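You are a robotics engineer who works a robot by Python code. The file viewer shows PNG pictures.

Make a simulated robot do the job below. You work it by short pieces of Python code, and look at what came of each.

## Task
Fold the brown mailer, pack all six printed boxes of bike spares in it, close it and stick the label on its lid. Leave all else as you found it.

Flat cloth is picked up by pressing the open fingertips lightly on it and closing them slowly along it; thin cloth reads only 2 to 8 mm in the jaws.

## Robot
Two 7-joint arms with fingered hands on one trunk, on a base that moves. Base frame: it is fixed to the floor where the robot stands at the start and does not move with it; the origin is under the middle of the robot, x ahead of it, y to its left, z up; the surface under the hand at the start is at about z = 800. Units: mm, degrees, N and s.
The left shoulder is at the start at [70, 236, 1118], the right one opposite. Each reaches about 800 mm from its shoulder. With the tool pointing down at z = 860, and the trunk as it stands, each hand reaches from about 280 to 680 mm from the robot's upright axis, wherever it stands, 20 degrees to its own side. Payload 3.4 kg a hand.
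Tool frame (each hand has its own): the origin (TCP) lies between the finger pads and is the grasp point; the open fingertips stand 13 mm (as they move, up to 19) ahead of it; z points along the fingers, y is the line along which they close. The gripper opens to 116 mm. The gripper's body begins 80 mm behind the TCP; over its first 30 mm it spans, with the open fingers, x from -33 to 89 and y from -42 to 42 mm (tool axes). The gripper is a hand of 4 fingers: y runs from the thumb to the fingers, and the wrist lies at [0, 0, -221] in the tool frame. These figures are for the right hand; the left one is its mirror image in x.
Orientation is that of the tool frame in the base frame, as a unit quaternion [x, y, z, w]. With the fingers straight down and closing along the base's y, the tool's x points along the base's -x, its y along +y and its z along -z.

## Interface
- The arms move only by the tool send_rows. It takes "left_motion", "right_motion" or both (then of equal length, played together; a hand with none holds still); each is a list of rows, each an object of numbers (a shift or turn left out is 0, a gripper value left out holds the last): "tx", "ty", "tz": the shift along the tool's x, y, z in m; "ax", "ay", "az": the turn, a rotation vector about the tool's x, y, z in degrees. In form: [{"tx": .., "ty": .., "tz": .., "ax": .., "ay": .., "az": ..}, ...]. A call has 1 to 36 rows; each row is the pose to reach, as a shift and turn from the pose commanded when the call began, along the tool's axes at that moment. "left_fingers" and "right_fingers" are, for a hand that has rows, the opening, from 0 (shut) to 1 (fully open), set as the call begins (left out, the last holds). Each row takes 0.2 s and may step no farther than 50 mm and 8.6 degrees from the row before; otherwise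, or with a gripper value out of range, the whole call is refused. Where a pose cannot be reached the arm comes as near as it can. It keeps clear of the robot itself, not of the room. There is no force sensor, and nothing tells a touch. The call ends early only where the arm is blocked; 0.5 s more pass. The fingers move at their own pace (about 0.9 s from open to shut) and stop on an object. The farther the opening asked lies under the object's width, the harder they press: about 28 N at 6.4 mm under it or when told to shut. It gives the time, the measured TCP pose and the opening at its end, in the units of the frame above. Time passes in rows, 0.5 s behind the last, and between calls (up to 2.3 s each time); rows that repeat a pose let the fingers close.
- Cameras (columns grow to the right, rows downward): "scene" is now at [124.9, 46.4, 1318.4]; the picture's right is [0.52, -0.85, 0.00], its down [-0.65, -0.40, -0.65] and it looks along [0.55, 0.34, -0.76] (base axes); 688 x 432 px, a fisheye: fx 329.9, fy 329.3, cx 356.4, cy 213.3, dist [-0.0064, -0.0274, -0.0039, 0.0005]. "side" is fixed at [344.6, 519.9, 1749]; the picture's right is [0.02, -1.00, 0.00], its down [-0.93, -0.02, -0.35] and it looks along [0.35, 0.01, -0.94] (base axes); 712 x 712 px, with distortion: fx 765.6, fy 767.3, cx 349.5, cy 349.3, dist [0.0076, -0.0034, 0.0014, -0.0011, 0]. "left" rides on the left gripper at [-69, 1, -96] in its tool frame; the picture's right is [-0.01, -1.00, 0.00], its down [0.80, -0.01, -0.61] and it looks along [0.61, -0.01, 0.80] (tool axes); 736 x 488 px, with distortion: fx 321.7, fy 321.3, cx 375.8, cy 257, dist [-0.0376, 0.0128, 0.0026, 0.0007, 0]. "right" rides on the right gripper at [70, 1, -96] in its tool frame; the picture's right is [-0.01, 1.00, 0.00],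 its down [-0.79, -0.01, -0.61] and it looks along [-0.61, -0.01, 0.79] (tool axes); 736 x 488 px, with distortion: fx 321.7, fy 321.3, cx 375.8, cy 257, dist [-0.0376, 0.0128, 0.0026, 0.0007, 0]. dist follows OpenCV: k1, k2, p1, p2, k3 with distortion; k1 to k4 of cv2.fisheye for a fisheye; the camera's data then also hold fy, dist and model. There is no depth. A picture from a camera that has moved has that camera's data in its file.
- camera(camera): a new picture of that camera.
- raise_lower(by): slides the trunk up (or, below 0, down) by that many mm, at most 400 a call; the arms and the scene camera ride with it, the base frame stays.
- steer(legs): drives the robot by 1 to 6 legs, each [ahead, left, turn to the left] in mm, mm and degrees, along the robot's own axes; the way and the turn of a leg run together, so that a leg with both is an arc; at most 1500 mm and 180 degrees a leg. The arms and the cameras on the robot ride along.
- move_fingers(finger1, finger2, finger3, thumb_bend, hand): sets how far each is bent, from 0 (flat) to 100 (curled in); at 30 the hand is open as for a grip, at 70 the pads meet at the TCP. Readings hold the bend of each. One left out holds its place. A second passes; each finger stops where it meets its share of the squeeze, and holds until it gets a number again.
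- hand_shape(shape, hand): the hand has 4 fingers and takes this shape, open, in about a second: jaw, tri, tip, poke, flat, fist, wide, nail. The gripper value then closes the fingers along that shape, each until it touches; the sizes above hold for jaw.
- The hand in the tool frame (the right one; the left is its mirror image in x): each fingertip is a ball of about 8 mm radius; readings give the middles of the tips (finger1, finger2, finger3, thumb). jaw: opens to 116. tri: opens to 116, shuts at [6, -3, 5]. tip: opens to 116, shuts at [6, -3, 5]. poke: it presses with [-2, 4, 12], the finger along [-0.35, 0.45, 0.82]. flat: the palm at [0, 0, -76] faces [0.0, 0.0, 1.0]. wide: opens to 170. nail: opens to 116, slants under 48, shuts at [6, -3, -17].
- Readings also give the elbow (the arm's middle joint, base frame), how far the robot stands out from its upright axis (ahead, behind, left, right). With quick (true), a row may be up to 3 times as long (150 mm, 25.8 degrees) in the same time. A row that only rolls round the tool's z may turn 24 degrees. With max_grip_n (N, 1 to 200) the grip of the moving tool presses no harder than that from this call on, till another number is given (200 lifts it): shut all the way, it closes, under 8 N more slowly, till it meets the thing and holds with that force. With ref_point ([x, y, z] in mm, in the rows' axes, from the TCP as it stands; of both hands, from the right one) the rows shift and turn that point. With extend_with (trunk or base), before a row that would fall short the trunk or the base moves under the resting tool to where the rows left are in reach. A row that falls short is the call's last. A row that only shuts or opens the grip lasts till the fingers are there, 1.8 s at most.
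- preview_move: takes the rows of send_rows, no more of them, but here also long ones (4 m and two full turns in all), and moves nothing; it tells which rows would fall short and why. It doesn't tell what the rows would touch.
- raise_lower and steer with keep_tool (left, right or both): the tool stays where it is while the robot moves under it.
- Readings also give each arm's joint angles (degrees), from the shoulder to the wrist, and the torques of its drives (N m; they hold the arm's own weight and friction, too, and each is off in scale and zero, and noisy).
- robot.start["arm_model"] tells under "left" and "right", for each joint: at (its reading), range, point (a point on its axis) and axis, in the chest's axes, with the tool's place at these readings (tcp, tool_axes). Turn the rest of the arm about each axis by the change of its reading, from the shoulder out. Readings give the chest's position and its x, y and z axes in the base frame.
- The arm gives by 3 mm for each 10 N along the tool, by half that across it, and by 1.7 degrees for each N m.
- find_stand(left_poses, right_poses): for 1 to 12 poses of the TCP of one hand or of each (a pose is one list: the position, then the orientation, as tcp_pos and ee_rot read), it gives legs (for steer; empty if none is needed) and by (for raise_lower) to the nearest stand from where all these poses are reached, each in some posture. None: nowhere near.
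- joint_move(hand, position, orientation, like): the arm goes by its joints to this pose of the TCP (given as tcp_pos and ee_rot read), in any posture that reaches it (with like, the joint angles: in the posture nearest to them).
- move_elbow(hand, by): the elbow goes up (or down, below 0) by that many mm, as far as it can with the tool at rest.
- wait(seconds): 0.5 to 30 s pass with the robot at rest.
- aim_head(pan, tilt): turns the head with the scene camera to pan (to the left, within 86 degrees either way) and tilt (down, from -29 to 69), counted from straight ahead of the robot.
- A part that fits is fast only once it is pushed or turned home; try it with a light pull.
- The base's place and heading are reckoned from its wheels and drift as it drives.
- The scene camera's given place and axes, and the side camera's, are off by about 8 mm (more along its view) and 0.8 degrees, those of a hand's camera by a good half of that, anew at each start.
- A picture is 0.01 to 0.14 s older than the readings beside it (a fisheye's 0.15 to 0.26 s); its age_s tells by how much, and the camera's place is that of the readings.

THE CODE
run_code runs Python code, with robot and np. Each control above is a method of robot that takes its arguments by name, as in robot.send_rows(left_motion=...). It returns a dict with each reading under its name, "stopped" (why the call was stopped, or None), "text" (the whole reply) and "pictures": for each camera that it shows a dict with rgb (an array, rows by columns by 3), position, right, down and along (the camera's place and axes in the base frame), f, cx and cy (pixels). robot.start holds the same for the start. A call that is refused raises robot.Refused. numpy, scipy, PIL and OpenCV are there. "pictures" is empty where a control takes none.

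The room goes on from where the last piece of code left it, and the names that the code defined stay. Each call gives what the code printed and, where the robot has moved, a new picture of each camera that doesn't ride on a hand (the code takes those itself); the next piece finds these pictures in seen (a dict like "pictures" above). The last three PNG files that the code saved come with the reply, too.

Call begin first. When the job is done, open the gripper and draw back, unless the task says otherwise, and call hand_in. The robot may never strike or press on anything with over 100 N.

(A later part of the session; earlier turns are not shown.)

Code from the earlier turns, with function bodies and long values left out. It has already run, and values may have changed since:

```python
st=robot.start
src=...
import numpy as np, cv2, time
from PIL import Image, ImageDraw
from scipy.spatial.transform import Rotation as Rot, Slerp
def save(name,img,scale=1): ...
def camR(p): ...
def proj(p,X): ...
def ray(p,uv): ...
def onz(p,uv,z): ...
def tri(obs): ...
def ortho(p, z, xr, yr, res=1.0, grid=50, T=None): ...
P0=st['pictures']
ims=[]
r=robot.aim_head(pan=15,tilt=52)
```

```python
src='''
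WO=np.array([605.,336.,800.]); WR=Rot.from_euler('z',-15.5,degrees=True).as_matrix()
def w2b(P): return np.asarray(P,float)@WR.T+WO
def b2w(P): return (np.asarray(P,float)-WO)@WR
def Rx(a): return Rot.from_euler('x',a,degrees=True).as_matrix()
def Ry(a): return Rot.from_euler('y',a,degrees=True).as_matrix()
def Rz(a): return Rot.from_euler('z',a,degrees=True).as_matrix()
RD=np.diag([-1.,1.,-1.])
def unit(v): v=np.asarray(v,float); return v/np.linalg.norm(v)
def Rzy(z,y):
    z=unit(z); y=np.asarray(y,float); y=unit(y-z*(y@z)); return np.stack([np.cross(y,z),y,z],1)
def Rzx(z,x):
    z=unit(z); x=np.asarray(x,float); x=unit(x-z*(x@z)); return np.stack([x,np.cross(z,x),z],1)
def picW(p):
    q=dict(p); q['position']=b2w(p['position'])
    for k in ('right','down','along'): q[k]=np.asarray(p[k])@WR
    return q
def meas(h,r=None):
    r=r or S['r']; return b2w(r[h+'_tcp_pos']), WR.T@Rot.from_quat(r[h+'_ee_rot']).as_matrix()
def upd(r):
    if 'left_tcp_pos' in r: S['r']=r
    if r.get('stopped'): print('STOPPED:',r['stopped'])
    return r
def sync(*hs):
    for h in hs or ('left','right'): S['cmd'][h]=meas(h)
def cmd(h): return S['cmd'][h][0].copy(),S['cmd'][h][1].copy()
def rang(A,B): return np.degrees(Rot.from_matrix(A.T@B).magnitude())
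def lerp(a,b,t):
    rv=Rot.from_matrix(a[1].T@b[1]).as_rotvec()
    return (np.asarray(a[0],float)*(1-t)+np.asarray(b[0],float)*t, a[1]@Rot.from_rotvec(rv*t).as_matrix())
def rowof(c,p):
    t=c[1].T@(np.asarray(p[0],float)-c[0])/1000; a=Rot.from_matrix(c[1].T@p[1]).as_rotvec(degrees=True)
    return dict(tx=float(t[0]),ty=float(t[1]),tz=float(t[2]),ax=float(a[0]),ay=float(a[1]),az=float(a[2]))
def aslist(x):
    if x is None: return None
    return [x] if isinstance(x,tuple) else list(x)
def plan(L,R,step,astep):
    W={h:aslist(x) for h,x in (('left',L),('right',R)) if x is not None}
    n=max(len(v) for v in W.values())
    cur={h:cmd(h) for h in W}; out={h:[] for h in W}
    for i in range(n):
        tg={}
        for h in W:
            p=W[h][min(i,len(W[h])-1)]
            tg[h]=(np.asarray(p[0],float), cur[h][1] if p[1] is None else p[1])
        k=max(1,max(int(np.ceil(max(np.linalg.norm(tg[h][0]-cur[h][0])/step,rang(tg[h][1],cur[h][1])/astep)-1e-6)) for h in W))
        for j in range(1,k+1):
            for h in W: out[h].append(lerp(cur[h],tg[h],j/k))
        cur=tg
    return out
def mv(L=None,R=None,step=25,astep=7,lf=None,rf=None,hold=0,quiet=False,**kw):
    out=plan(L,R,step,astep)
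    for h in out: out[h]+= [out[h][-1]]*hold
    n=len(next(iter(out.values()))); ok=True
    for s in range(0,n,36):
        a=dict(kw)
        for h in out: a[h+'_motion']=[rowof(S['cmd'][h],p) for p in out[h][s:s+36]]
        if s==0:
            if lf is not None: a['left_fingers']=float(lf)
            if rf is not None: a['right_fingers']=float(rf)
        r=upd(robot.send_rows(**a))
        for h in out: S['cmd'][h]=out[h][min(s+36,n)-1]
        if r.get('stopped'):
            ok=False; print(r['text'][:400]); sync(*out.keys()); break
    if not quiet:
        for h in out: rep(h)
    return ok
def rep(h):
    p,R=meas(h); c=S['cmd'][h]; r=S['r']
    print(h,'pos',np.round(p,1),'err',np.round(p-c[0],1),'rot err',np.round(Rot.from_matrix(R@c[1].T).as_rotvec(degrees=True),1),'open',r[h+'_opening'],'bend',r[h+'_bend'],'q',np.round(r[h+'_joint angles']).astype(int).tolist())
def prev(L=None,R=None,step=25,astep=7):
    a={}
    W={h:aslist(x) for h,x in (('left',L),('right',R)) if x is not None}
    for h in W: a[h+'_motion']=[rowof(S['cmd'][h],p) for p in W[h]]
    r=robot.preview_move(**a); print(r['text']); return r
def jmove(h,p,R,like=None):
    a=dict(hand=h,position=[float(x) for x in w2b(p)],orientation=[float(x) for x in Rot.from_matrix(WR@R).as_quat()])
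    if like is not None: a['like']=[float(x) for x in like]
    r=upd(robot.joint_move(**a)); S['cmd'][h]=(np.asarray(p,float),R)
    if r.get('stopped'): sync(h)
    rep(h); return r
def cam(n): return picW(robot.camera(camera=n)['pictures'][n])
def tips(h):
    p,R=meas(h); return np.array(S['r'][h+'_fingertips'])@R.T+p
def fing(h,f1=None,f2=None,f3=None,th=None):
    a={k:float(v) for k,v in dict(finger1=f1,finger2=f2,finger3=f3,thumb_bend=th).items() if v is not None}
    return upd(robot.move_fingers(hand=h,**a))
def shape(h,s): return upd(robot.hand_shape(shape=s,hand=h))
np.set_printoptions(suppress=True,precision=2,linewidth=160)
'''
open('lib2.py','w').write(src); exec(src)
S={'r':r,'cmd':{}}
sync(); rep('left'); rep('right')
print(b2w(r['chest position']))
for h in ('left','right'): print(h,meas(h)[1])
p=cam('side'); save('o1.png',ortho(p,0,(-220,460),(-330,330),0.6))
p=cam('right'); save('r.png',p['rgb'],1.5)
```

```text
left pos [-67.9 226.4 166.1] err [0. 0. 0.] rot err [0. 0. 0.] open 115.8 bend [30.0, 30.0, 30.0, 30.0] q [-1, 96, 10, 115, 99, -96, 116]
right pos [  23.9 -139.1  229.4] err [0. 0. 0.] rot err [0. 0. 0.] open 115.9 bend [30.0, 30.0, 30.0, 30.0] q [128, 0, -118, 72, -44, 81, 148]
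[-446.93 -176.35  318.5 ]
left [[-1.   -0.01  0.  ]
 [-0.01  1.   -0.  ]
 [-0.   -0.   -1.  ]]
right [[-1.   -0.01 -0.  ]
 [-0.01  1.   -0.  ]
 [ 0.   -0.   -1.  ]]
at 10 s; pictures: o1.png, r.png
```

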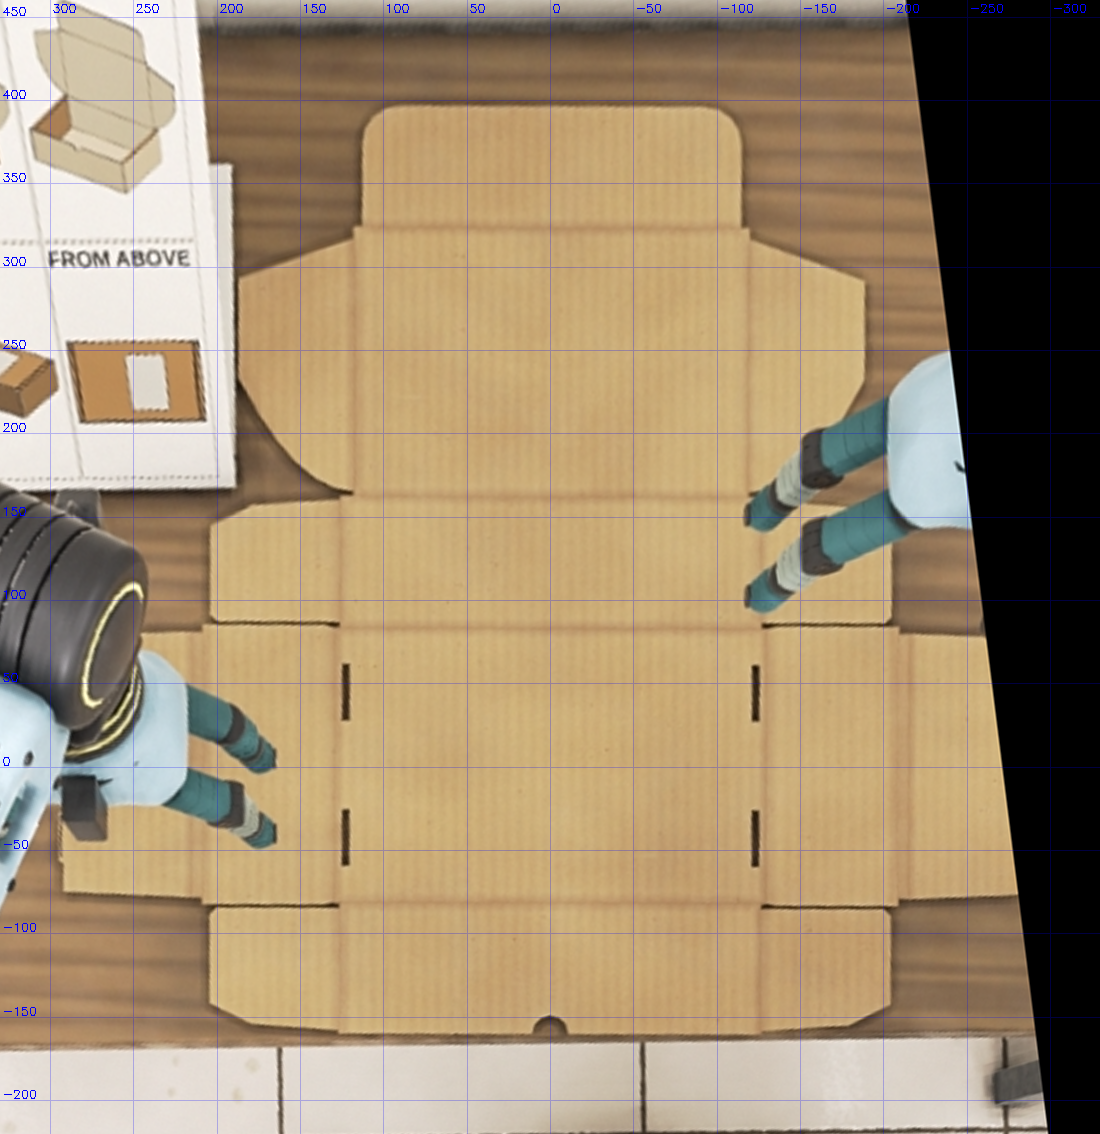

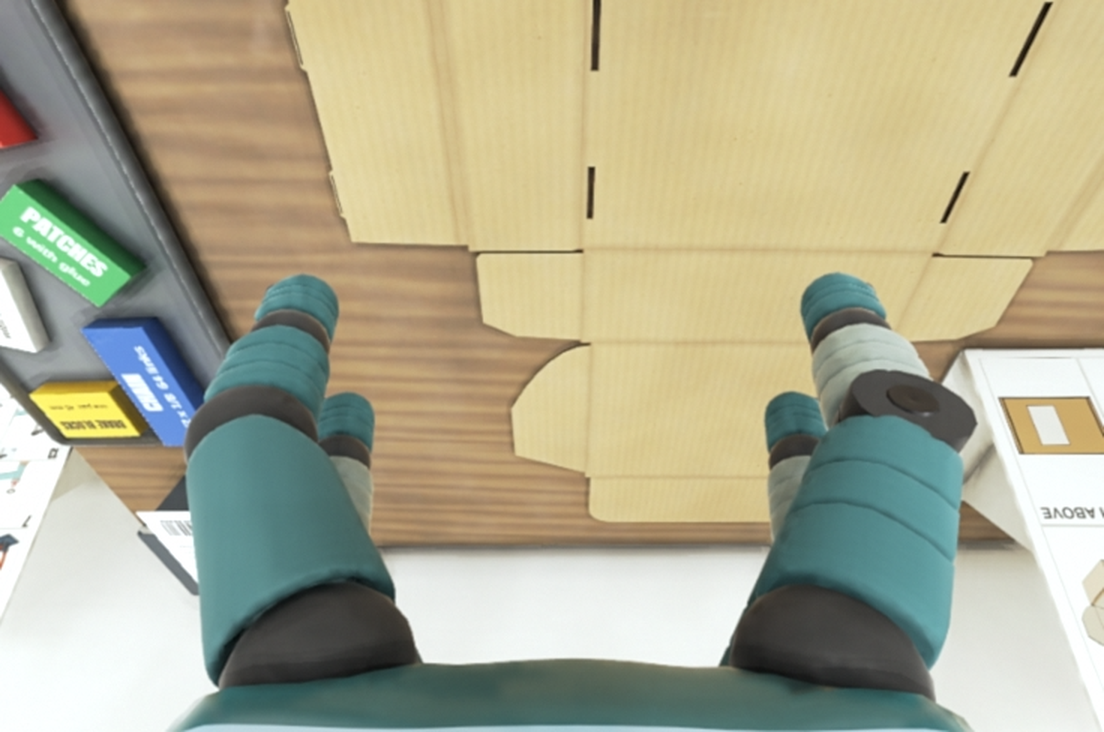

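```python
r=upd(robot.aim_head(pan=5,tilt=25))
FK={}; ims=[]
for b in (0,10,20,30,40,50,60,70):
    r=fing('right',b,b,b,b); FK[b]=np.array(r['right_fingertips']); print(b,r['right_bend'],r['right_fingertips'])
    if b in (0,50,70): ims.append(cam('scene')['rgb'][130:400,220:480])
r=fing('right',0,0,30,30)
for b in (80,90,100):
    r=fing('right',0,0,b,b); print(b,r['right_bend'],r['right_fingertips'])
ims.append(cam('scene')['rgb'][130:400,220:480])
for s in ('flat','poke','fist','wide','nail','tip','tri','jaw'):
    r=shape('right',s); print(s,r['right_bend'],r['right_fingertips'],r['right_opening'])
    ims.append(cam('scene')['rgb'][130:400,220:480])
save('a.png',np.vstack([np.hstack(ims[i:i+4]) for i in (0,4,8)]),1.5)
```

```text
0 [0.0, 0.0, 0.0, 0.0] [[19.1, 91.9, -11.1], [-18.9, 91.7, -10.8], [-19.3, -91.8, -11.0], [18.5, -91.7, -10.5]]
10 [10.0, 10.0, 10.0, 15.0] [[19.0, 83.3, -4.6], [-18.7, 84.3, -5.2], [-19.4, -84.5, -4.4], [18.7, -84.3, -4.7]]
20 [20.0, 20.0, 20.0, 18.0] [[19.3, 76.3, 0.2], [-19.1, 76.1, -0.1], [-18.8, -75.9, 0.2], [19.1, -75.6, 0.9]]
30 [30.0, 30.0, 30.0, 29.0] [[18.7, 65.7, 4.7], [-18.7, 66.2, 5.1], [-19.2, -65.4, 5.3], [19.3, -66.7, 4.1]]
40 [40.0, 40.0, 40.0, 40.0] [[19.5, 51.6, 4.3], [-19.5, 51.7, 4.9], [-19.1, -51.7, 4.9], [19.0, -51.9, 4.5]]
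50 [50.0, 50.0, 50.0, 50.0] [[18.5, 36.8, 4.9], [-18.6, 37.5, 5.0], [-19.2, -36.8, 5.3], [19.7, -36.8, 4.8]]
60 [60.0, 60.0, 60.0, 60.0] [[19.3, 22.8, 5.9], [-19.8, 22.6, 4.9], [-18.6, -23.7, 5.7], [18.7, -22.8, 4.8]]
70 [69.0, 69.0, 69.0, 70.0] [[19.0, 8.4, 5.2], [-18.3, 8.4, 5.7], [-19.3, -8.6, 4.5], [19.0, -8.3, 5.0]]
80 [0.0, 0.0, 73.0, 80.0] [[18.8, 91.6, -11.7], [-19.0, 92.3, -10.8], [-19.7, -3.0, 2.1], [19.4, 4.1, -1.8]]
90 [0.0, 0.0, 88.0, 90.0] [[18.8, 91.6, -11.7], [-19.0, 92.3, -10.8], [-19.2, 16.9, -20.9], [19.2, 16.3, -11.5]]
100 [0.0, 0.0, 100.0, 100.0] [[18.8, 91.6, -11.7], [-19.0, 92.3, -10.8], [-18.4, 21.6, -41.1], [18.4, 25.0, -22.5]]
flat [44.0, 60.0, 66.0, 0.0] [[18.9, 41.6, 13.8], [-19.0, 15.3, 14.9], [-18.7, -8.0, 12.8], [18.7, 27.5, -3.1]] 0.1
poke [72.0, 73.0, 73.0, 26.0] [[18.5, 12.9, -16.6], [-18.8, 10.5, -16.9], [-18.0, -11.3, -18.8], [2.1, 2.1, 5.9]] 0.1
fist [79.0, 67.0, 71.0, 70.0] [[19.4, -13.1, 2.9], [-20.0, 6.7, 11.6], [-19.9, -1.7, 9.7], [8.0, -0.5, 6.1]] 0.1
wide [29.0, 26.0, 22.0, 0.0] [[19.2, 67.2, 4.6], [-18.7, 70.1, 3.0], [-19.0, -74.1, 2.1], [18.2, -91.9, -11.3]] 143.0
nail [29.0, 29.0, 28.0, 24.0] [[19.2, 67.2, 4.6], [-19.9, 67.0, 4.0], [-19.6, -66.9, 4.4], [18.0, -67.3, 4.8]] 116.0
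tip [30.0, 30.0, 30.0, 24.0] [[18.8, 66.1, 5.2], [-18.6, 65.2, 4.8], [-19.3, -66.4, 5.0], [17.7, -66.1, 5.4]] 115.9
tri [30.0, 30.0, 30.0, 24.0] [[18.8, 66.1, 5.2], [-18.6, 65.2, 4.8], [-19.3, -66.4, 5.0], [17.7, -66.1, 5.4]] 115.9
jaw [30.0, 30.0, 30.0, 24.0] [[18.8, 66.1, 5.2], [-18.6, 65.2, 4.8], [-19.3, -66.4, 5.0], [17.7, -66.1, 5.4]] 115.9
at 34 s; pictures: scene, side, a.png
```

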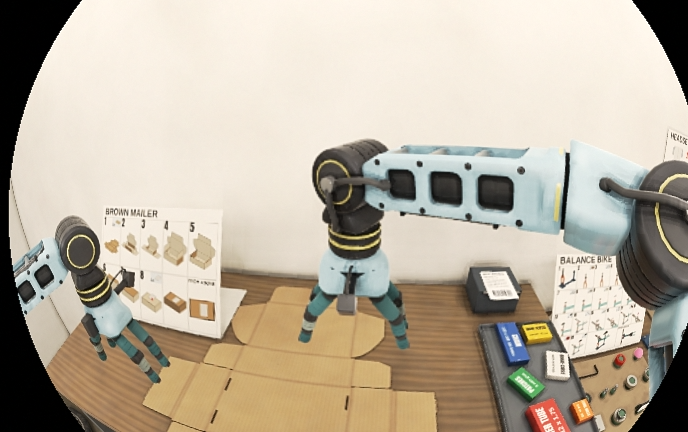

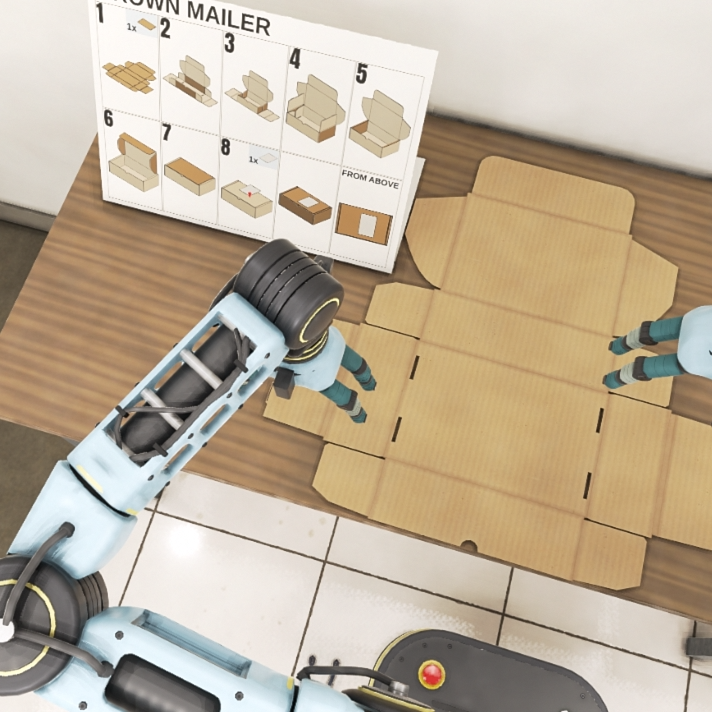

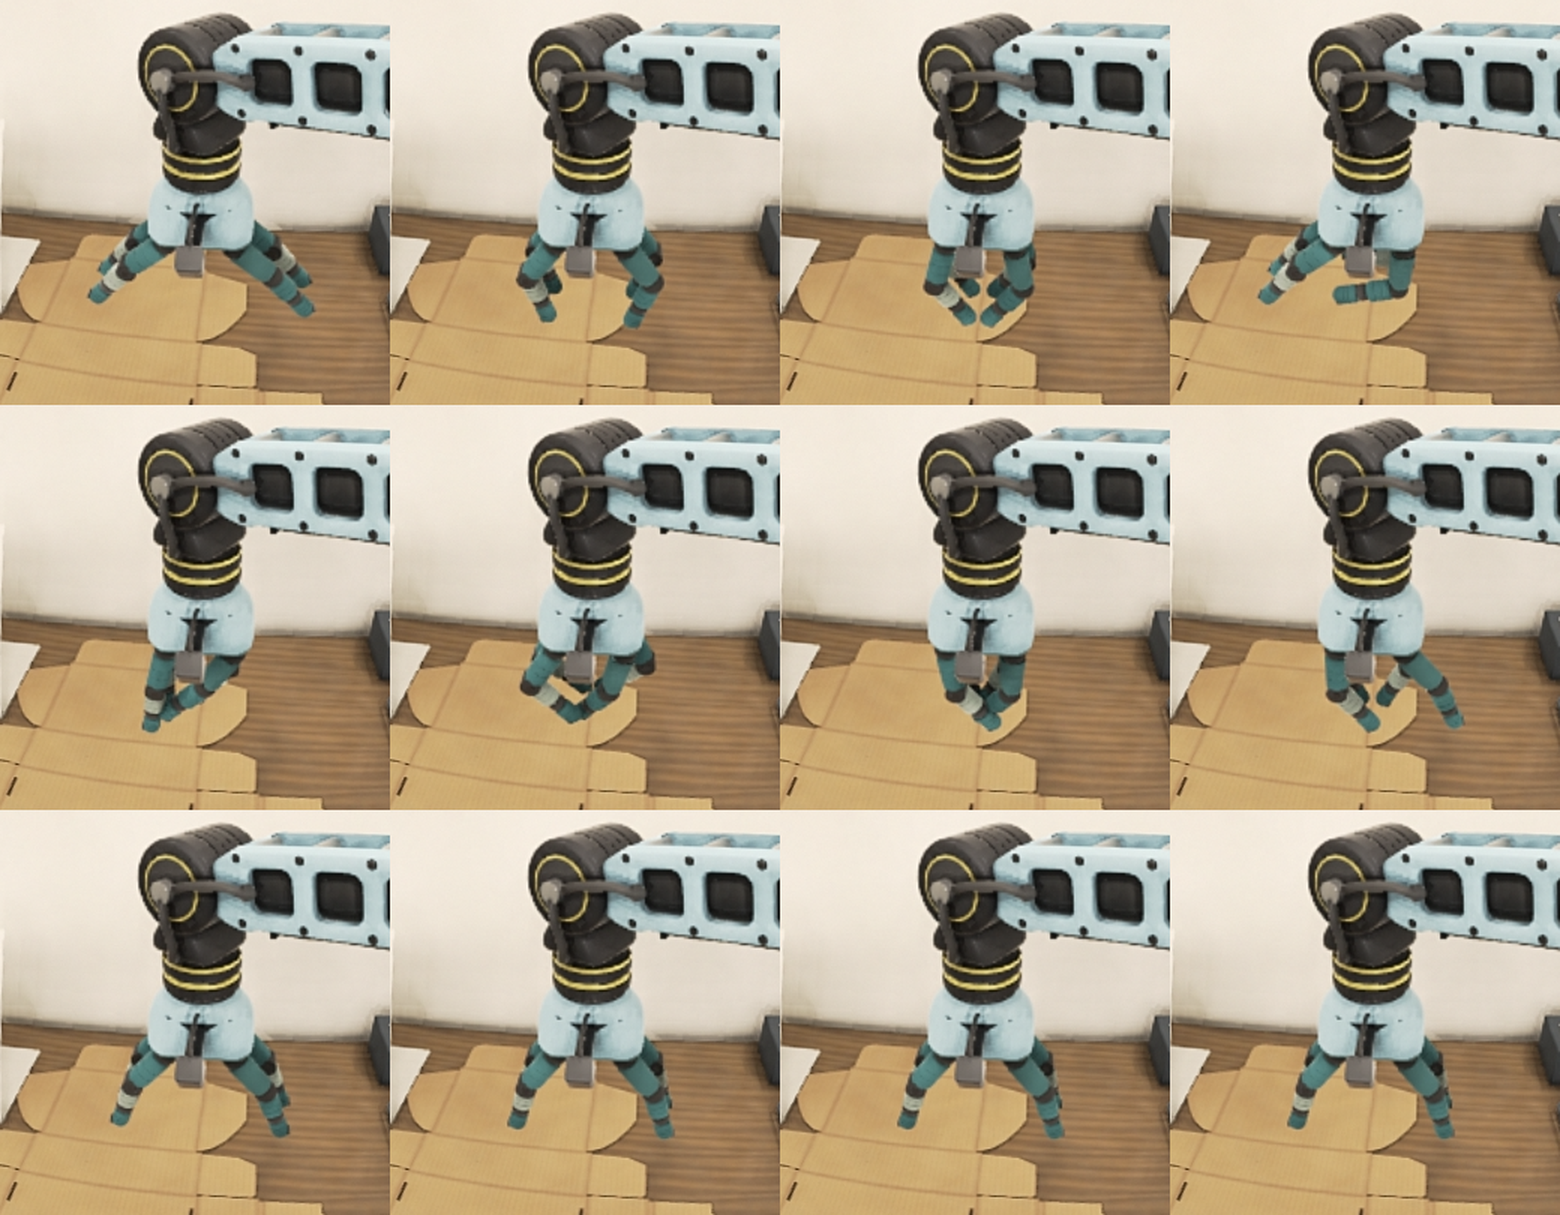

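```python
src='''
AM=robot.start['arm_model']
def chestW(r=None):
    r=r or S['r']; A=np.array(r['chest axes']).T; u,s,vt=np.linalg.svd(A); A=u@vt
    return b2w(r['chest position']), WR.T@A
def rod(a,t):
    K=np.array([[0,-a[2],a[1]],[a[2],0,-a[0]],[-a[1],a[0],0]]); return np.eye(3)+np.sin(t)*K+(1-np.cos(t))*K@K
_AM={}
for h in AM:
    m=AM[h]; TA=np.array(m['tool_axes']).T; u,s,vt=np.linalg.svd(TA)
    _AM[h]=(np.array(m['at']),np.array(m['point']),np.array([unit(a) for a in m['axis']]),np.array(m['tcp']),u@vt,np.array(m['range']))
def fk(h,q,ch=None):
    at,P,A,tcp,TA,rg=_AM[h]; t,R=ch or chestW(); t=t.copy(); pts=[]; axs=[]
    for i in range(7):
        pts.append(R@P[i]+t); axs.append(R@A[i])
        Ri=rod(A[i],np.radians(q[i]-at[i])); t=t+R@(P[i]-Ri@P[i]); R=R@Ri
    return R@tcp+t,R@TA,np.array(pts),np.array(axs)
def ik(h,p,R,q0,ch=None,it=80,center=0.0):
    ch=ch or chestW(); q=np.array(q0,float); rg=_AM[h][5]; mid=rg.mean(1); half=(rg[:,1]-rg[:,0])/2
    for k in range(it):
        pp,RR,pts,axs=fk(h,q,ch)
        e=np.r_[(p-pp)/200,Rot.from_matrix(R@RR.T).as_rotvec()]
        J=np.vstack([np.cross(axs,pp-pts).T/200,axs.T])
        Ji=J.T@np.linalg.inv(J@J.T+1e-3*np.eye(6))
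        dq=Ji@e
        if center and k<it-10:
            g=-((q-mid)/half)**5*center; dq+=(np.eye(7)-np.linalg.pinv(J)@J)@g
        m=np.abs(dq).max()
        if m>0.3: dq*=0.3/m
        q=np.clip(q+np.degrees(dq),rg[:,0]+1,rg[:,1]-1)
        if m<1e-4: break
    pp,RR,pts,axs=fk(h,q,ch)
    return q,np.linalg.norm(p-pp),rang(R,RR),pts
def margin(h,q):
    rg=_AM[h][5]; return float(np.min(np.minimum(q-rg[:,0],rg[:,1]-q)))
def iks(h,p,R,n=25,ch=None,seed=0,show=True):
    rg=_AM[h][5]; rs=np.random.RandomState(seed); sol=[]
    for i in range(n):
        q0=S['r'][h+'_joint angles'] if i==0 else rg[:,0]+(0.15+0.7*rs.rand(7))*(rg[:,1]-rg[:,0])
        q,e,a,pts=ik(h,np.asarray(p,float),R,q0,ch,center=0.2)
        if e<1 and a<0.5 and not any(np.abs(q-s[0]).max()<20 for s in sol): sol.append((q,pts))
    sol.sort(key=lambda s:-margin(h,s[0]))
    if show:
        for q,pts in sol: print('  q',np.round(q).astype(int).tolist(),'margin',round(margin(h,q)),'elbow',np.round(pts[3]),'wrist',np.round(pts[5]))
    return sol
'''
open('lib3.py','w').write(src); exec(src)
for h in ('left','right'):
    p,R,pts,_=fk(h,S['r'][h+'_joint angles']); print(h,p,meas(h)[0],rang(R,meas(h)[1])); print(pts)
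for yaw in (0,90,180,-90):
    print('right yaw',yaw); iks('right',(0,-60,60),Rz(yaw)@RD,n=12)
    print('left yaw',yaw); iks('left',(0,60,60),Rz(yaw)@RD,n=12)
```

```text
left [-70.71 224.15 166.73] [-67.97 226.37 166.1 ] 0.12779940017429375
[[-380.45   -8.68  318.56]
 [-380.82   58.22  318.65]
 [-381.24  139.82  326.61]
 [-353.79  330.09  350.1 ]
 [-255.04  313.64  365.38]
 [ -70.44  224.28  388.13]
 [ -70.53  224.2   333.13]]
right [  20.15 -142.4   232.3 ] [  23.12 -141.36  230.3 ] 0.1968003809734635
[[-378.58 -347.07  318.63]
 [-378.21 -413.97  318.54]
 [-314.18 -414.3   369.84]
 [-156.42 -389.78  479.28]
 [ -87.28 -316.02  484.8 ]
 [  19.92 -142.39  453.71]
 [  19.98 -142.44  398.71]]
right yaw 0
  q [85, -9, -91, 64, 85, -88, -17] margin 14 elbow [-114. -343.  295.] wrist [  0. -60. 281.]
  q [94, -10, -103, 64, -80, 79, 163] margin 9 elbow [-114. -338.  332.] wrist [ -0. -60. 281.]
left yaw 0
  q [84, 58, -90, 109, -94, 87, -39] margin 28 elbow [-214.  276.  302.] wrist [ -0.  60. 281.]
  q [74, 57, -78, 109, 82, -92, 140] margin 23 elbow [-216.  275.  277.] wrist [ -0.  60. 281.]
  q [-52, 137, 35, 109, 111, -59, 137] margin 10 elbow [-201.  233.  431.] wrist [ -0.  60. 281.]
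  q [-52, 137, 35, 109, -69, 58, -44] margin 10 elbow [-201.  233.  432.] wrist [ -0.  60. 281.]
right yaw 90
  q [86, -9, -93, 64, 88, -87, -106] margin 14 elbow [-113. -342.  301.] wrist [  0. -60. 281.]
  q [91, -9, -98, 64, -86, 83, 73] margin 14 elbow [-113. -341.  318.] wrist [  0. -60. 281.]
left yaw 90
  q [86, 58, -91, 109, 86, -86, -129] margin 29 elbow [-214.  276.  305.] wrist [  0.  60. 281.]
  q [84, 58, -89, 109, -95, 87, 51] margin 28 elbow [-214.  276.  301.] wrist [  0.  60. 281.]
  q [-54, 135, 39, 109, 108, -61, -132] margin 12 elbow [-202.  240.  421.] wrist [  0.  60. 281.]
right yaw 180
  q [91, -9, -98, 64, -86, 83, -17] margin 14 elbow [-113. -341.  317.] wrist [ -0. -60. 281.]
  q [75, -10, -78, 64, 70, -97, 162] margin 10 elbow [-121. -339.  257.] wrist [  0. -60. 281.]
left yaw 180
  q [81, 58, -86, 109, -96, 88, 141] margin 27 elbow [-215.  276.  294.] wrist [  0.  60. 281.]
  q [79, 58, -84, 109, 84, -89, -40] margin 26 elbow [-215.  276.  289.] wrist [  0.  60. 281.]
right yaw -90
  q [87, -9, -93, 64, 88, -86, 74] margin 14 elbow [-113. -342.  302.] wrist [ -0. -60. 281.]
  q [90, -9, -98, 64, -87, 83, -107] margin 14 elbow [-113. -341.  316.] wrist [ -0. -60. 281.]
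left yaw -90
  q [85, 58, -91, 109, 86, -86, 51] margin 29 elbow [-214.  276.  304.] wrist [ -0.  60. 281.]
  q [84, 58, -90, 109, -94, 87, -129] margin 28 elbow [-214.  276.  302.] wrist [ -0.  60. 281.]
  q [-53, 136, 37, 109, 109, -60, 47] margin 11 elbow [-202.  238.  425.] wrist [ -0.  60. 281.]
at 34 s; pictures: none, as the robot has not moved
```

```python
r=upd(robot.aim_head(pan=18,tilt=48))
r=upd(robot.raise_lower(by=80)); sync()
CAL={'right':[],'left':[]}
def camaim(h,c,R):
    off=np.array([70,1,-96.]) if h=='right' else np.array([-69,1,-96.])
    return (np.asarray(c,float)-R@off,R)
def grab(h):
    p=cam(h); CAL[h].append((p,meas(h))); return p
mv(L=((-120,300,250),RD),quiet=True)
ims=[]
for c,R in [((-70,-10,280),Ry(15)@RD),((-40,-20,220),Rz(10)@Ry(25)@RD),((-40,-90,290),Rz(50)@Ry(10)@RD),((0,-130,300),Rz(90)@Ry(5)@RD),((20,-60,300),Rz(140)@Ry(15)@RD),((40,-20,260),Rz(180)@Ry(15)@RD)]:
    mv(R=camaim('right',c,R),step=40,astep=8,hold=2)
    ims.append(grab('right')['rgb'])
save('a.png',np.vstack([np.hstack(ims[i:i+2]) for i in (0,2,4)]),0.8)
```

```text
right pos [-21.8 -21.8 181.7] err [  5.5 -10.8  12.5] rot err [ 0.  -1.2  0.3] open 115.9 bend [30.0, 30.0, 30.0, 24.0] q [91, -23, -90, 39, -77, 96, 153]
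right pos [-21.3 -20.6 179.7] err [-4.  -3.6 76.3] rot err [  0.9 -11.3  -9.6] open 115.9 bend [30.0, 30.0, 30.0, 24.0] q [90, -23, -91, 39, -77, 96, 153]
right pos [-32.2 -57.9 257.8] err [-26.6  -7.3  74.5] rot err [  1.4 -11.   -9.7] open 115.9 bend [30.0, 30.0, 30.0, 24.0] q [103, -11, -89, 69, -82, 99, 131]
right pos [-31.  -75.7 274.2] err [-32.   -7.1  75.9] rot err [  1.2 -10.9  -9.4] open 115.9 bend [30.0, 30.0, 30.0, 24.0] q [105, -4, -87, 81, -86, 97, 96]
right pos [-37.9 -39.3 264.5] err [-25.7  -7.6  75.3] rot err [  1.3 -11.   -9.6] open 115.9 bend [30.0, 30.0, 30.0, 24.0] q [108, -18, -92, 74, -92, 99, 51]
right pos [-17.6 -27.5 227. ] err [-14.8  -8.5  77.8] rot err [  1.3 -10.8  -9.4] open 115.9 bend [30.0, 30.0, 30.0, 24.0] q [106, -13, -97, 82, -99, 86, 16]
at 48 s; pictures: scene, side, a.png
```

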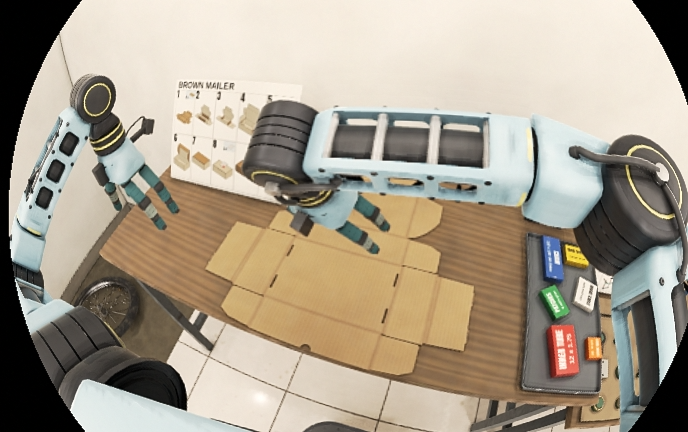

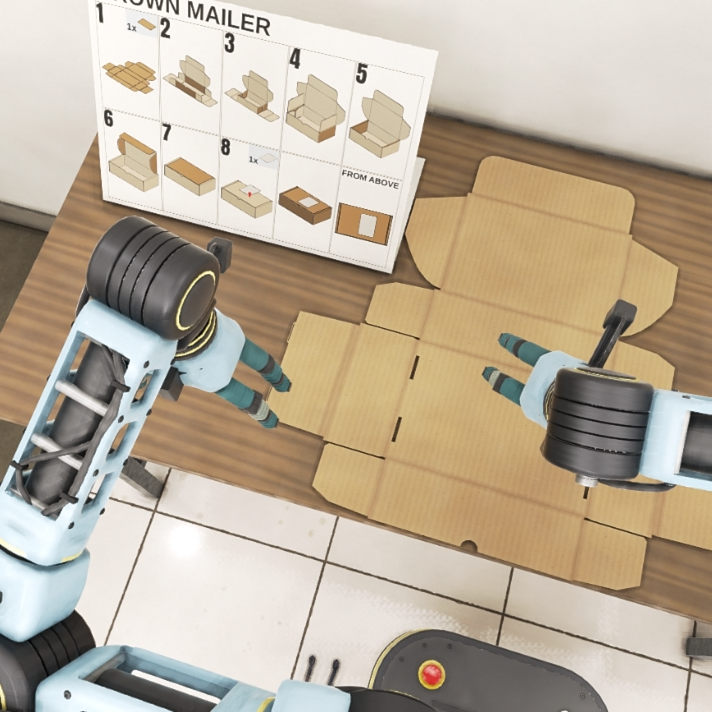

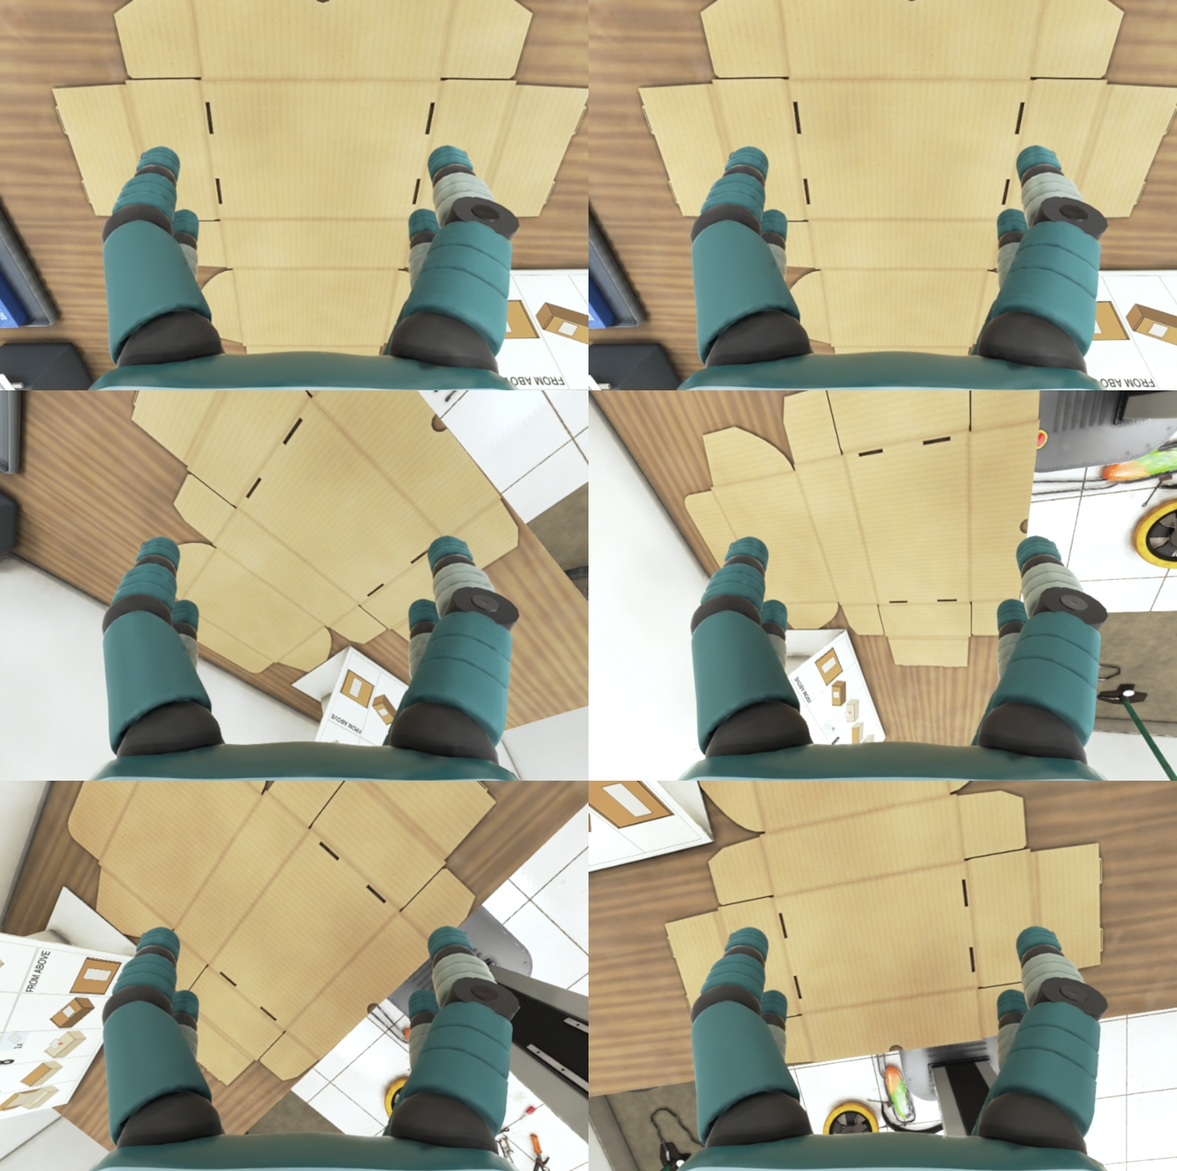

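```python
sync(); rep('right'); rep('left')
x=prev(R=[((-20,-20,200),cmd('right')[1]),((60,150,200),cmd('right')[1])]); print({k:v for k,v in x.items() if k!='text'})
x=prev(R=[((-20,-60,220),cmd('right')[1])]); print({k:v for k,v in x.items() if k!='text'})
print(S['r'].keys())
```

```text
right pos [-17.6 -27.5 227. ] err [0. 0. 0.] rot err [0. 0. 0.] open 115.9 bend [30.0, 30.0, 30.0, 24.0] q [106, -13, -97, 82, -99, 86, 16]
left pos [-118.4  299.1  250.4] err [0. 0. 0.] rot err [0. 0. 0.] open 115.8 bend [30.0, 30.0, 30.0, 30.0] q [-32, 74, 56, 115, 87, -116, 102]
right hand would fall short: row 2 (row 2: joint 2 at its end (1 is at the shoulder); short by 146.0 mm and 0.0 degrees; no clear posture reaches the last pose from here; it does with the base 141.0 mm ahead and 141.0 to the left; with extend_with the robot looks for a place from which the rows are in reach)
right fingertips at the last pose, as now bent (base frame): [[693.0, 396.0, 1001.0], [662.0, 411.0, 985.0], [718.0, 531.0, 990.0], [748.0, 516.0, 1006.0]]
{'stopped': None, 'right hand would fall short': 'row 2 (row 2: joint 2 at its end (1 is at the shoulder); short by 146.0 mm and 0.0 degrees; no clear posture reaches the last pose from here; it does with the base 141.0 mm ahead and 141.0 to the left; with extend_with the robot looks for a place from which the rows are in reach)', 'right fingertips at the last pose, as now bent (base frame)': [[693.0, 396.0, 1001.0], [662.0, 411.0, 985.0], [718.0, 531.0, 990.0], [748.0, 516.0, 1006.0]], 'pictures': {}}
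every row is in reach
right fingertips at the last pose, as now bent (base frame): [[559.0, 215.0, 1021.0], [528.0, 230.0, 1005.0], [584.0, 350.0, 1010.0], [614.0, 335.0, 1026.0]]
{'stopped': None, 'every row is in reach': '', 'right fingertips at the last pose, as now bent (base frame)': [[559.0, 215.0, 1021.0], [528.0, 230.0, 1005.0], [584.0, 350.0, 1010.0], [614.0, 335.0, 1026.0]], 'pictures': {}}
dict_keys(['stopped', 'text', 'time_s', 'left_tcp_pos', 'left_ee_rot', 'left_opening', 'left_shape', 'left_bend', 'left_fingertips', 'left_joint angles', 'left_joint torques', 'left_elbow', 'right_tcp_pos', 'right_ee_rot', 'right_opening', 'right_shape', 'right_bend', 'right_fingertips', 'right_joint angles', 'right_joint torques', 'right_elbow', "right joints allow a turn about the tool's z of", 'trunk travel left (down, up)', 'robot x, y, heading', 'stands out', 'chest position', 'chest axes', 'head pan, tilt', 'pictures'])
at 48 s; pictures: scene, side
```

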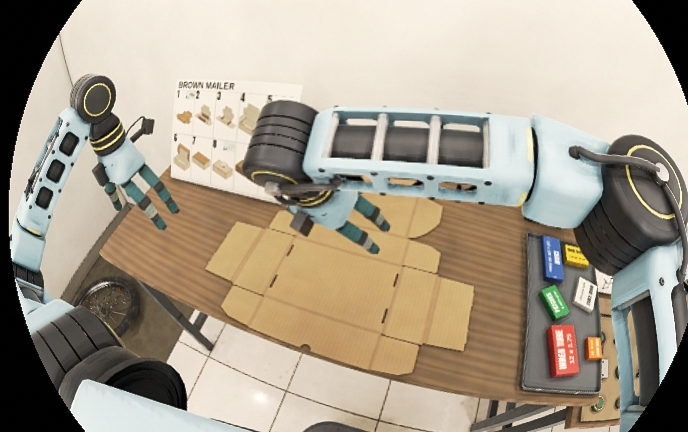

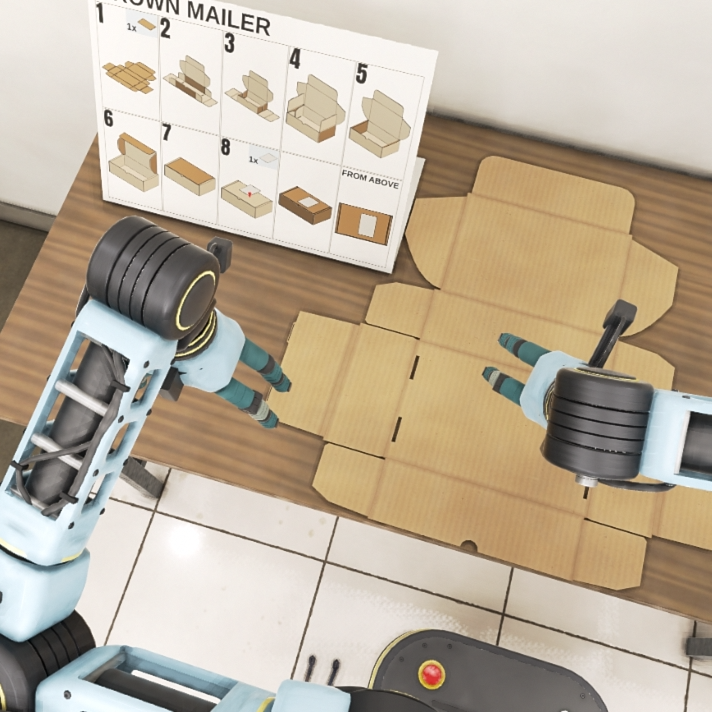

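```python
src='''
KNOWN=set(robot.start.keys())|{"right joints allow a turn about the tool's z of","left joints allow a turn about the tool's z of"}
class Short(Exception): pass
def mv(L=None,R=None,step=25,astep=7,lf=None,rf=None,hold=0,quiet=False,check=True,tol=12,**kw):
    out=plan(L,R,step,astep)
    for h in out: out[h]+= [out[h][-1]]*hold
    n=len(next(iter(out.values())))
    if check:
        idx=np.unique(np.linspace(0,n-1,min(n,36)).round().astype(int))
        x=robot.preview_move(**{h+'_motion':[rowof(S['cmd'][h],out[h][i]) for i in idx] for h in out})
        if 'every row is in reach' not in x: raise Short('of %d rows: '%len(idx)+x['text'][:700])
    for s in range(0,n,36):
        a=dict(kw)
        for h in out: a[h+'_motion']=[rowof(S['cmd'][h],p) for p in out[h][s:s+36]]
        if s==0:
            if lf is not None: a['left_fingers']=float(lf)
            if rf is not None: a['right_fingers']=float(rf)
        r=upd(robot.send_rows(**a))
        for h in out: S['cmd'][h]=out[h][min(s+36,n)-1]
        ex={k:r[k] for k in r if k not in KNOWN}
        if ex: print('NOTE',ex)
        bad=r.get('stopped') or any('short' in k for k in ex) or any(np.linalg.norm(meas(h)[0]-S['cmd'][h][0])>tol for h in out)
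        if bad:
            for h in out: rep(h)
            sync(*out.keys()); raise Short('move ended off its aim')
    if not quiet:
        for h in out: rep(h)
    return True
def go(h,x,**kw): return mv(L=x,**kw) if h=='left' else mv(R=x,**kw)
'''
open('lib4.py','w').write(src); exec(src)
mv(R=((-60,-130,150),Rz(160)@RD),step=40,astep=8,hold=2); grab('right')
mv(R=((-40,-160,110),Rz(90)@RD),step=40,astep=8,hold=2); grab('right')
mv(R=((-80,-330,200),Rz(90)@RD),step=40,astep=8); sync()
ims=[]
for c,R in [((60,30,280),Ry(-10)@RD),((30,80,290),Rz(45)@Ry(-10)@RD),((30,-20,260),Rz(-45)@Ry(-10)@RD),((0,0,280),Rz(-90)@Ry(-20)@RD),((-60,20,290),Rz(-135)@Ry(-10)@RD),((-60,40,240),Rz(-180)@Ry(-10)@RD)]:
    try:
        mv(L=camaim('left',c,R),step=40,astep=8,hold=2)
        ims.append(grab('left')['rgb'])
    except Short as e: print(e)
while len(ims)<6: ims.append(ims[0]*0)
save('a.png',np.vstack([np.hstack(ims[i:i+2]) for i in (0,2,4)]),0.7)
```

```text
right pos [ -61.4 -129.   151.5] err [-1.4  1.   1.5] rot err [-0.2 -0.3 -0.4] open 115.9 bend [30.0, 30.0, 30.0, 24.0] q [93, 10, -97, 98, -88, 83, 18]
right pos [ -41.6 -159.5  110.7] err [-1.6  0.5  0.7] rot err [-0.1 -0.1 -0.3] open 115.9 bend [30.0, 30.0, 30.0, 24.0] q [90, 15, -101, 97, -92, 79, 83]
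right pos [ -82.  -329.1  200.3] err [-2.   0.9  0.3] rot err [ 0.1 -0.1 -0.2] open 115.9 bend [30.0, 30.0, 30.0, 24.0] q [100, 53, -95, 128, -84, 89, 74]
left pos [  6.   29.4 174. ] err [-2.7  0.4  0.5] rot err [ 0.1 -0.1  0.3] open 115.8 bend [30.0, 30.0, 30.0, 30.0] q [-51, 132, 45, 118, 97, -61, 151]
of 8 rows: left hand would fall short: row 4, 5, 6, 7, 8 (row 4: joint 2, 7 at its end (1 is at the shoulder); short by 2.0 mm and 4.0 degrees; another posture of the arm reaches the last pose; with extend_with the robot looks for a place from which the rows are in reach)
left fingertips at the last pose, as now bent (base frame): [[593.0, 446.0, 983.0], [561.0, 428.0, 977.0], [626.0, 313.0, 977.0], [658.0, 331.0, 983.0]]
left pos [ -7.4  16.  154.9] err [-0.5  0.4  1.4] rot err [ 0.1 -0.1  0.3] open 115.8 bend [30.0, 30.0, 30.0, 30.0] q [-53, 130, 43, 119, 101, -56, 102]
left pos [ -2.4  32.  168. ] err [-1.4  0.   1.8] rot err [-0.1  0.   0.3] open 115.8 bend [30.0, 30.0, 30.0, 30.0] q [-53, 123, 41, 110, 122, -56, 34]
left pos [-26.1  56.7 184.2] err [-1.7 -0.3  0.7] rot err [ 0.  -0.2  0.2] open 115.8 bend [30.0, 30.0, 30.0, 30.0] q [-51, 127, 44, 110, 118, -71, -4]
left pos [-10.9  40.1 134.3] err [-2.2 -0.9  0.8] rot err [0.  0.1 0.1] open 115.8 bend [30.0, 30.0, 30.0, 30.0] q [-62, 138, 46, 102, 115, -70, -45]
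at 64 s; pictures: scene, side, a.png
```

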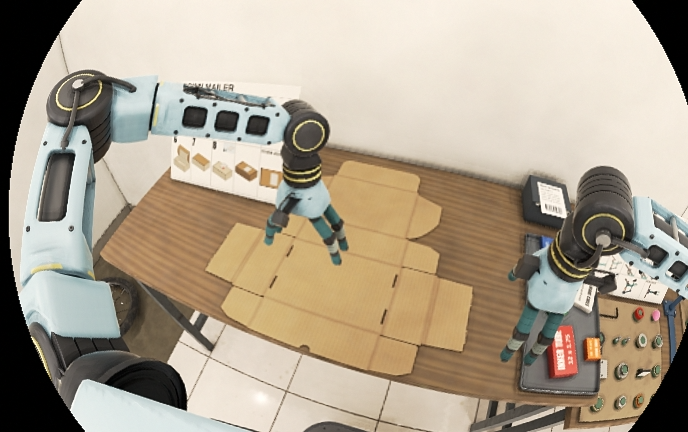

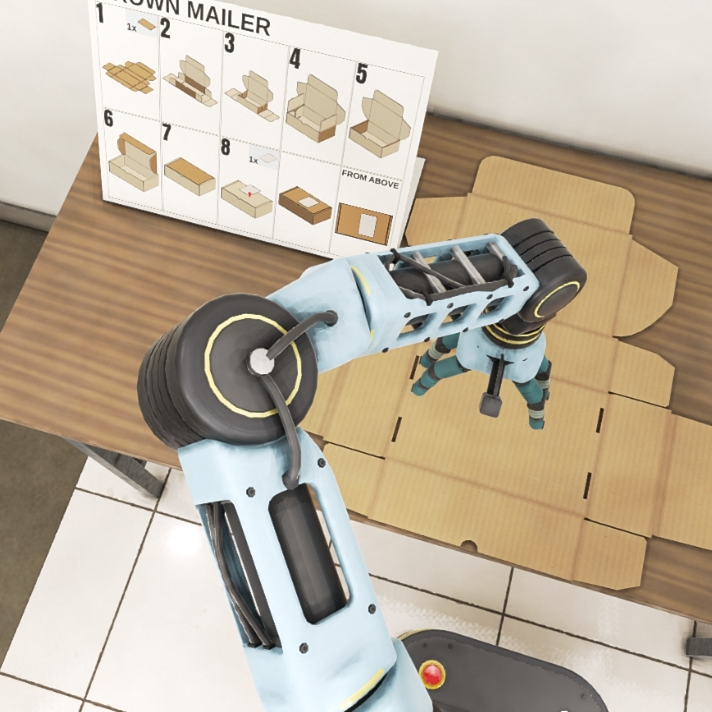

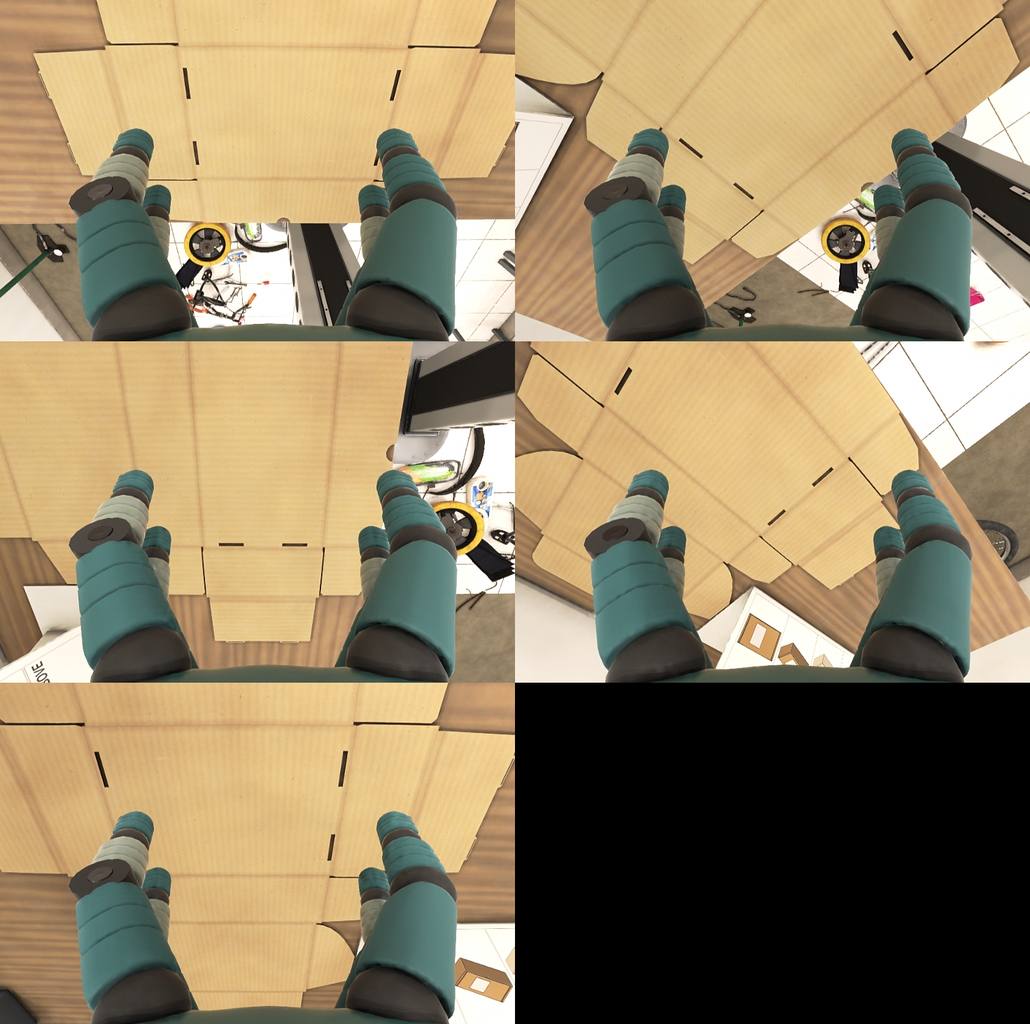

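```python
from scipy.optimize import least_squares
from scipy import ndimage as ndi
SL=np.array([[44.5,123,3],[-42.5,123,3],[44,-123,3],[-43,-123,3.]])
def findslot(p,c,ang=0,win=(32,16)):
    res=0.4
    T=lambda P: P@Rz(ang).T+np.array([c[0],c[1],0])
    im=ortho(p,c[2],(-win[0],win[0]),(-win[1],win[1]),res,grid=0,T=T).astype(float)
    g=im[...,0]; bg=np.median(g)
    if bg<120 or (im[...,1]>im[...,0]+5).mean()>0.01 or (g==0).mean()>0.01: return None
    m=g<bg*0.6; lab,n=ndi.label(m)
    best=None
    for i in range(1,n+1):
        rr,cc=np.nonzero(lab==i); L=(np.ptp(rr))*res; Wd=np.ptp(cc)*res
        if 27<L<38 and Wd<8:
            w=ndi.binary_dilation(lab==i,iterations=4)*np.clip(bg*0.85-g,0,None)
            r0,c0=ndi.center_of_mass(w); best=T(np.array([[win[0]-r0*res,win[1]-c0*res,c[2]]]))[0]
    return None if best is None else proj(p,best)[0]
OBS=[]
for h in CAL:
    for i,(p,m) in enumerate(CAL[h]):
        for k in range(4):
            uv=findslot(p,SL[k])
            if uv is not None: OBS.append((h,i,k,uv))
print(len(OBS))
def corr(p,x):
    q=dict(p); R=camR(p); q['position']=p['position']+np.asarray(x[:3])@R
    R2=Rot.from_rotvec(np.radians(x[3:6])).as_matrix()@R
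    q['right'],q['down'],q['along']=R2; return q
def resid(x):
    X=x[12:].reshape(4,3); e=[]
    for h,i,k,uv in OBS:
        q=corr(CAL[h][i][0],x[:6] if h=='left' else x[6:12]); e+=list(proj(q,X[k])[0]-uv)
    e+=list(x[[0,1,2,6,7,8]]/4)+list(x[[3,4,5,9,10,11]]/0.5)
    return np.array(e)
x0=np.r_[np.zeros(12),SL.ravel()]
print('before',np.sqrt((resid(x0)**2).mean()))
s=least_squares(resid,x0); print('after',np.sqrt((s.fun**2).mean())); print(s.x[:6],s.x[6:12]); print(s.x[12:].reshape(4,3))
cov=np.linalg.inv(s.jac.T@s.jac); print(np.sqrt(np.diag(cov)))
for j,o in enumerate(OBS): print(o[:3],s.fun[2*j:2*j+2],end='; ')
```

```text
37
before 4.0112221030089525
after 0.5731893525946699
[-0.36 -0.1  -2.13 -0.11  0.16 -0.07] [-2.44 -0.99 -6.22  0.1  -0.3   0.43]
[[  39.58  119.91    1.96]
 [ -46.53  119.42    2.05]
 [  40.73 -123.48    3.66]
 [ -45.21 -123.8     2.52]]
[1.53 1.57 1.24 0.31 0.26 0.2  1.19 1.27 1.21 0.2  0.19 0.15 0.57 0.71 1.77 0.48 0.67 1.58 0.62 0.62 1.9  0.39 0.39 1.3 ]
('right', 0, 2) [0.24 1.13]; ('right', 0, 3) [0.77 0.1 ]; ('right', 1, 1) [ 0.13 -1.07]; ('right', 1, 2) [0.18 0.1 ]; ('right', 1, 3) [ 0.48 -0.35]; ('right', 2, 0) [-0.26 -1.17]; ('right', 2, 2) [-0.48 -1.33]; ('right', 2, 3) [-0.3  -1.53]; ('right', 3, 0) [-0.32  0.4 ]; ('right', 3, 1) [-0.46  0.35]; ('right', 3, 2) [-0.69  0.9 ]; ('right', 3, 3) [-0.98  1.01]; ('right', 4, 0) [ 0.7  -0.07]; ('right', 4, 1) [ 0.59 -0.36]; ('right', 4, 2) [ 1.1  -0.31]; ('right', 4, 3) [ 0.92 -0.22]; ('right', 5, 0) [0.3 0.8]; ('right', 5, 2) [0.15 0.86]; ('right', 5, 3) [-0.22  0.41]; ('right', 6, 1) [-0.01 -0.22]; ('right', 6, 3) [-0.07 -0.19]; ('right', 7, 0) [-0.4   0.64]; ('right', 7, 1) [-0.51  0.3 ]; ('right', 7, 3) [-0.86  0.04]; ('left', 0, 0) [-0.41 -0.72]; ('left', 0, 1) [-0.69 -0.54]; ('left',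 0, 2) [-0.37  0.05]; ('left', 1, 1) [0.93 0.4 ]; ('left', 1, 3) [0.51 0.07]; ('left', 2, 0) [ 0.24 -0.45]; ('left', 2, 1) [-0.1  -0.23]; ('left', 3, 0) [0.04 0.5 ]; ('left', 3, 1) [-0.31  0.44]; ('left', 3, 2) [0.07 0.38]; ('left', 4, 0) [ 0.22 -0.01]; ('left', 4, 1) [-0.14  0.09]; ('left', 4, 3) [-0.05  0.  ];
at 64 s; pictures: none, as the robot has not moved
```

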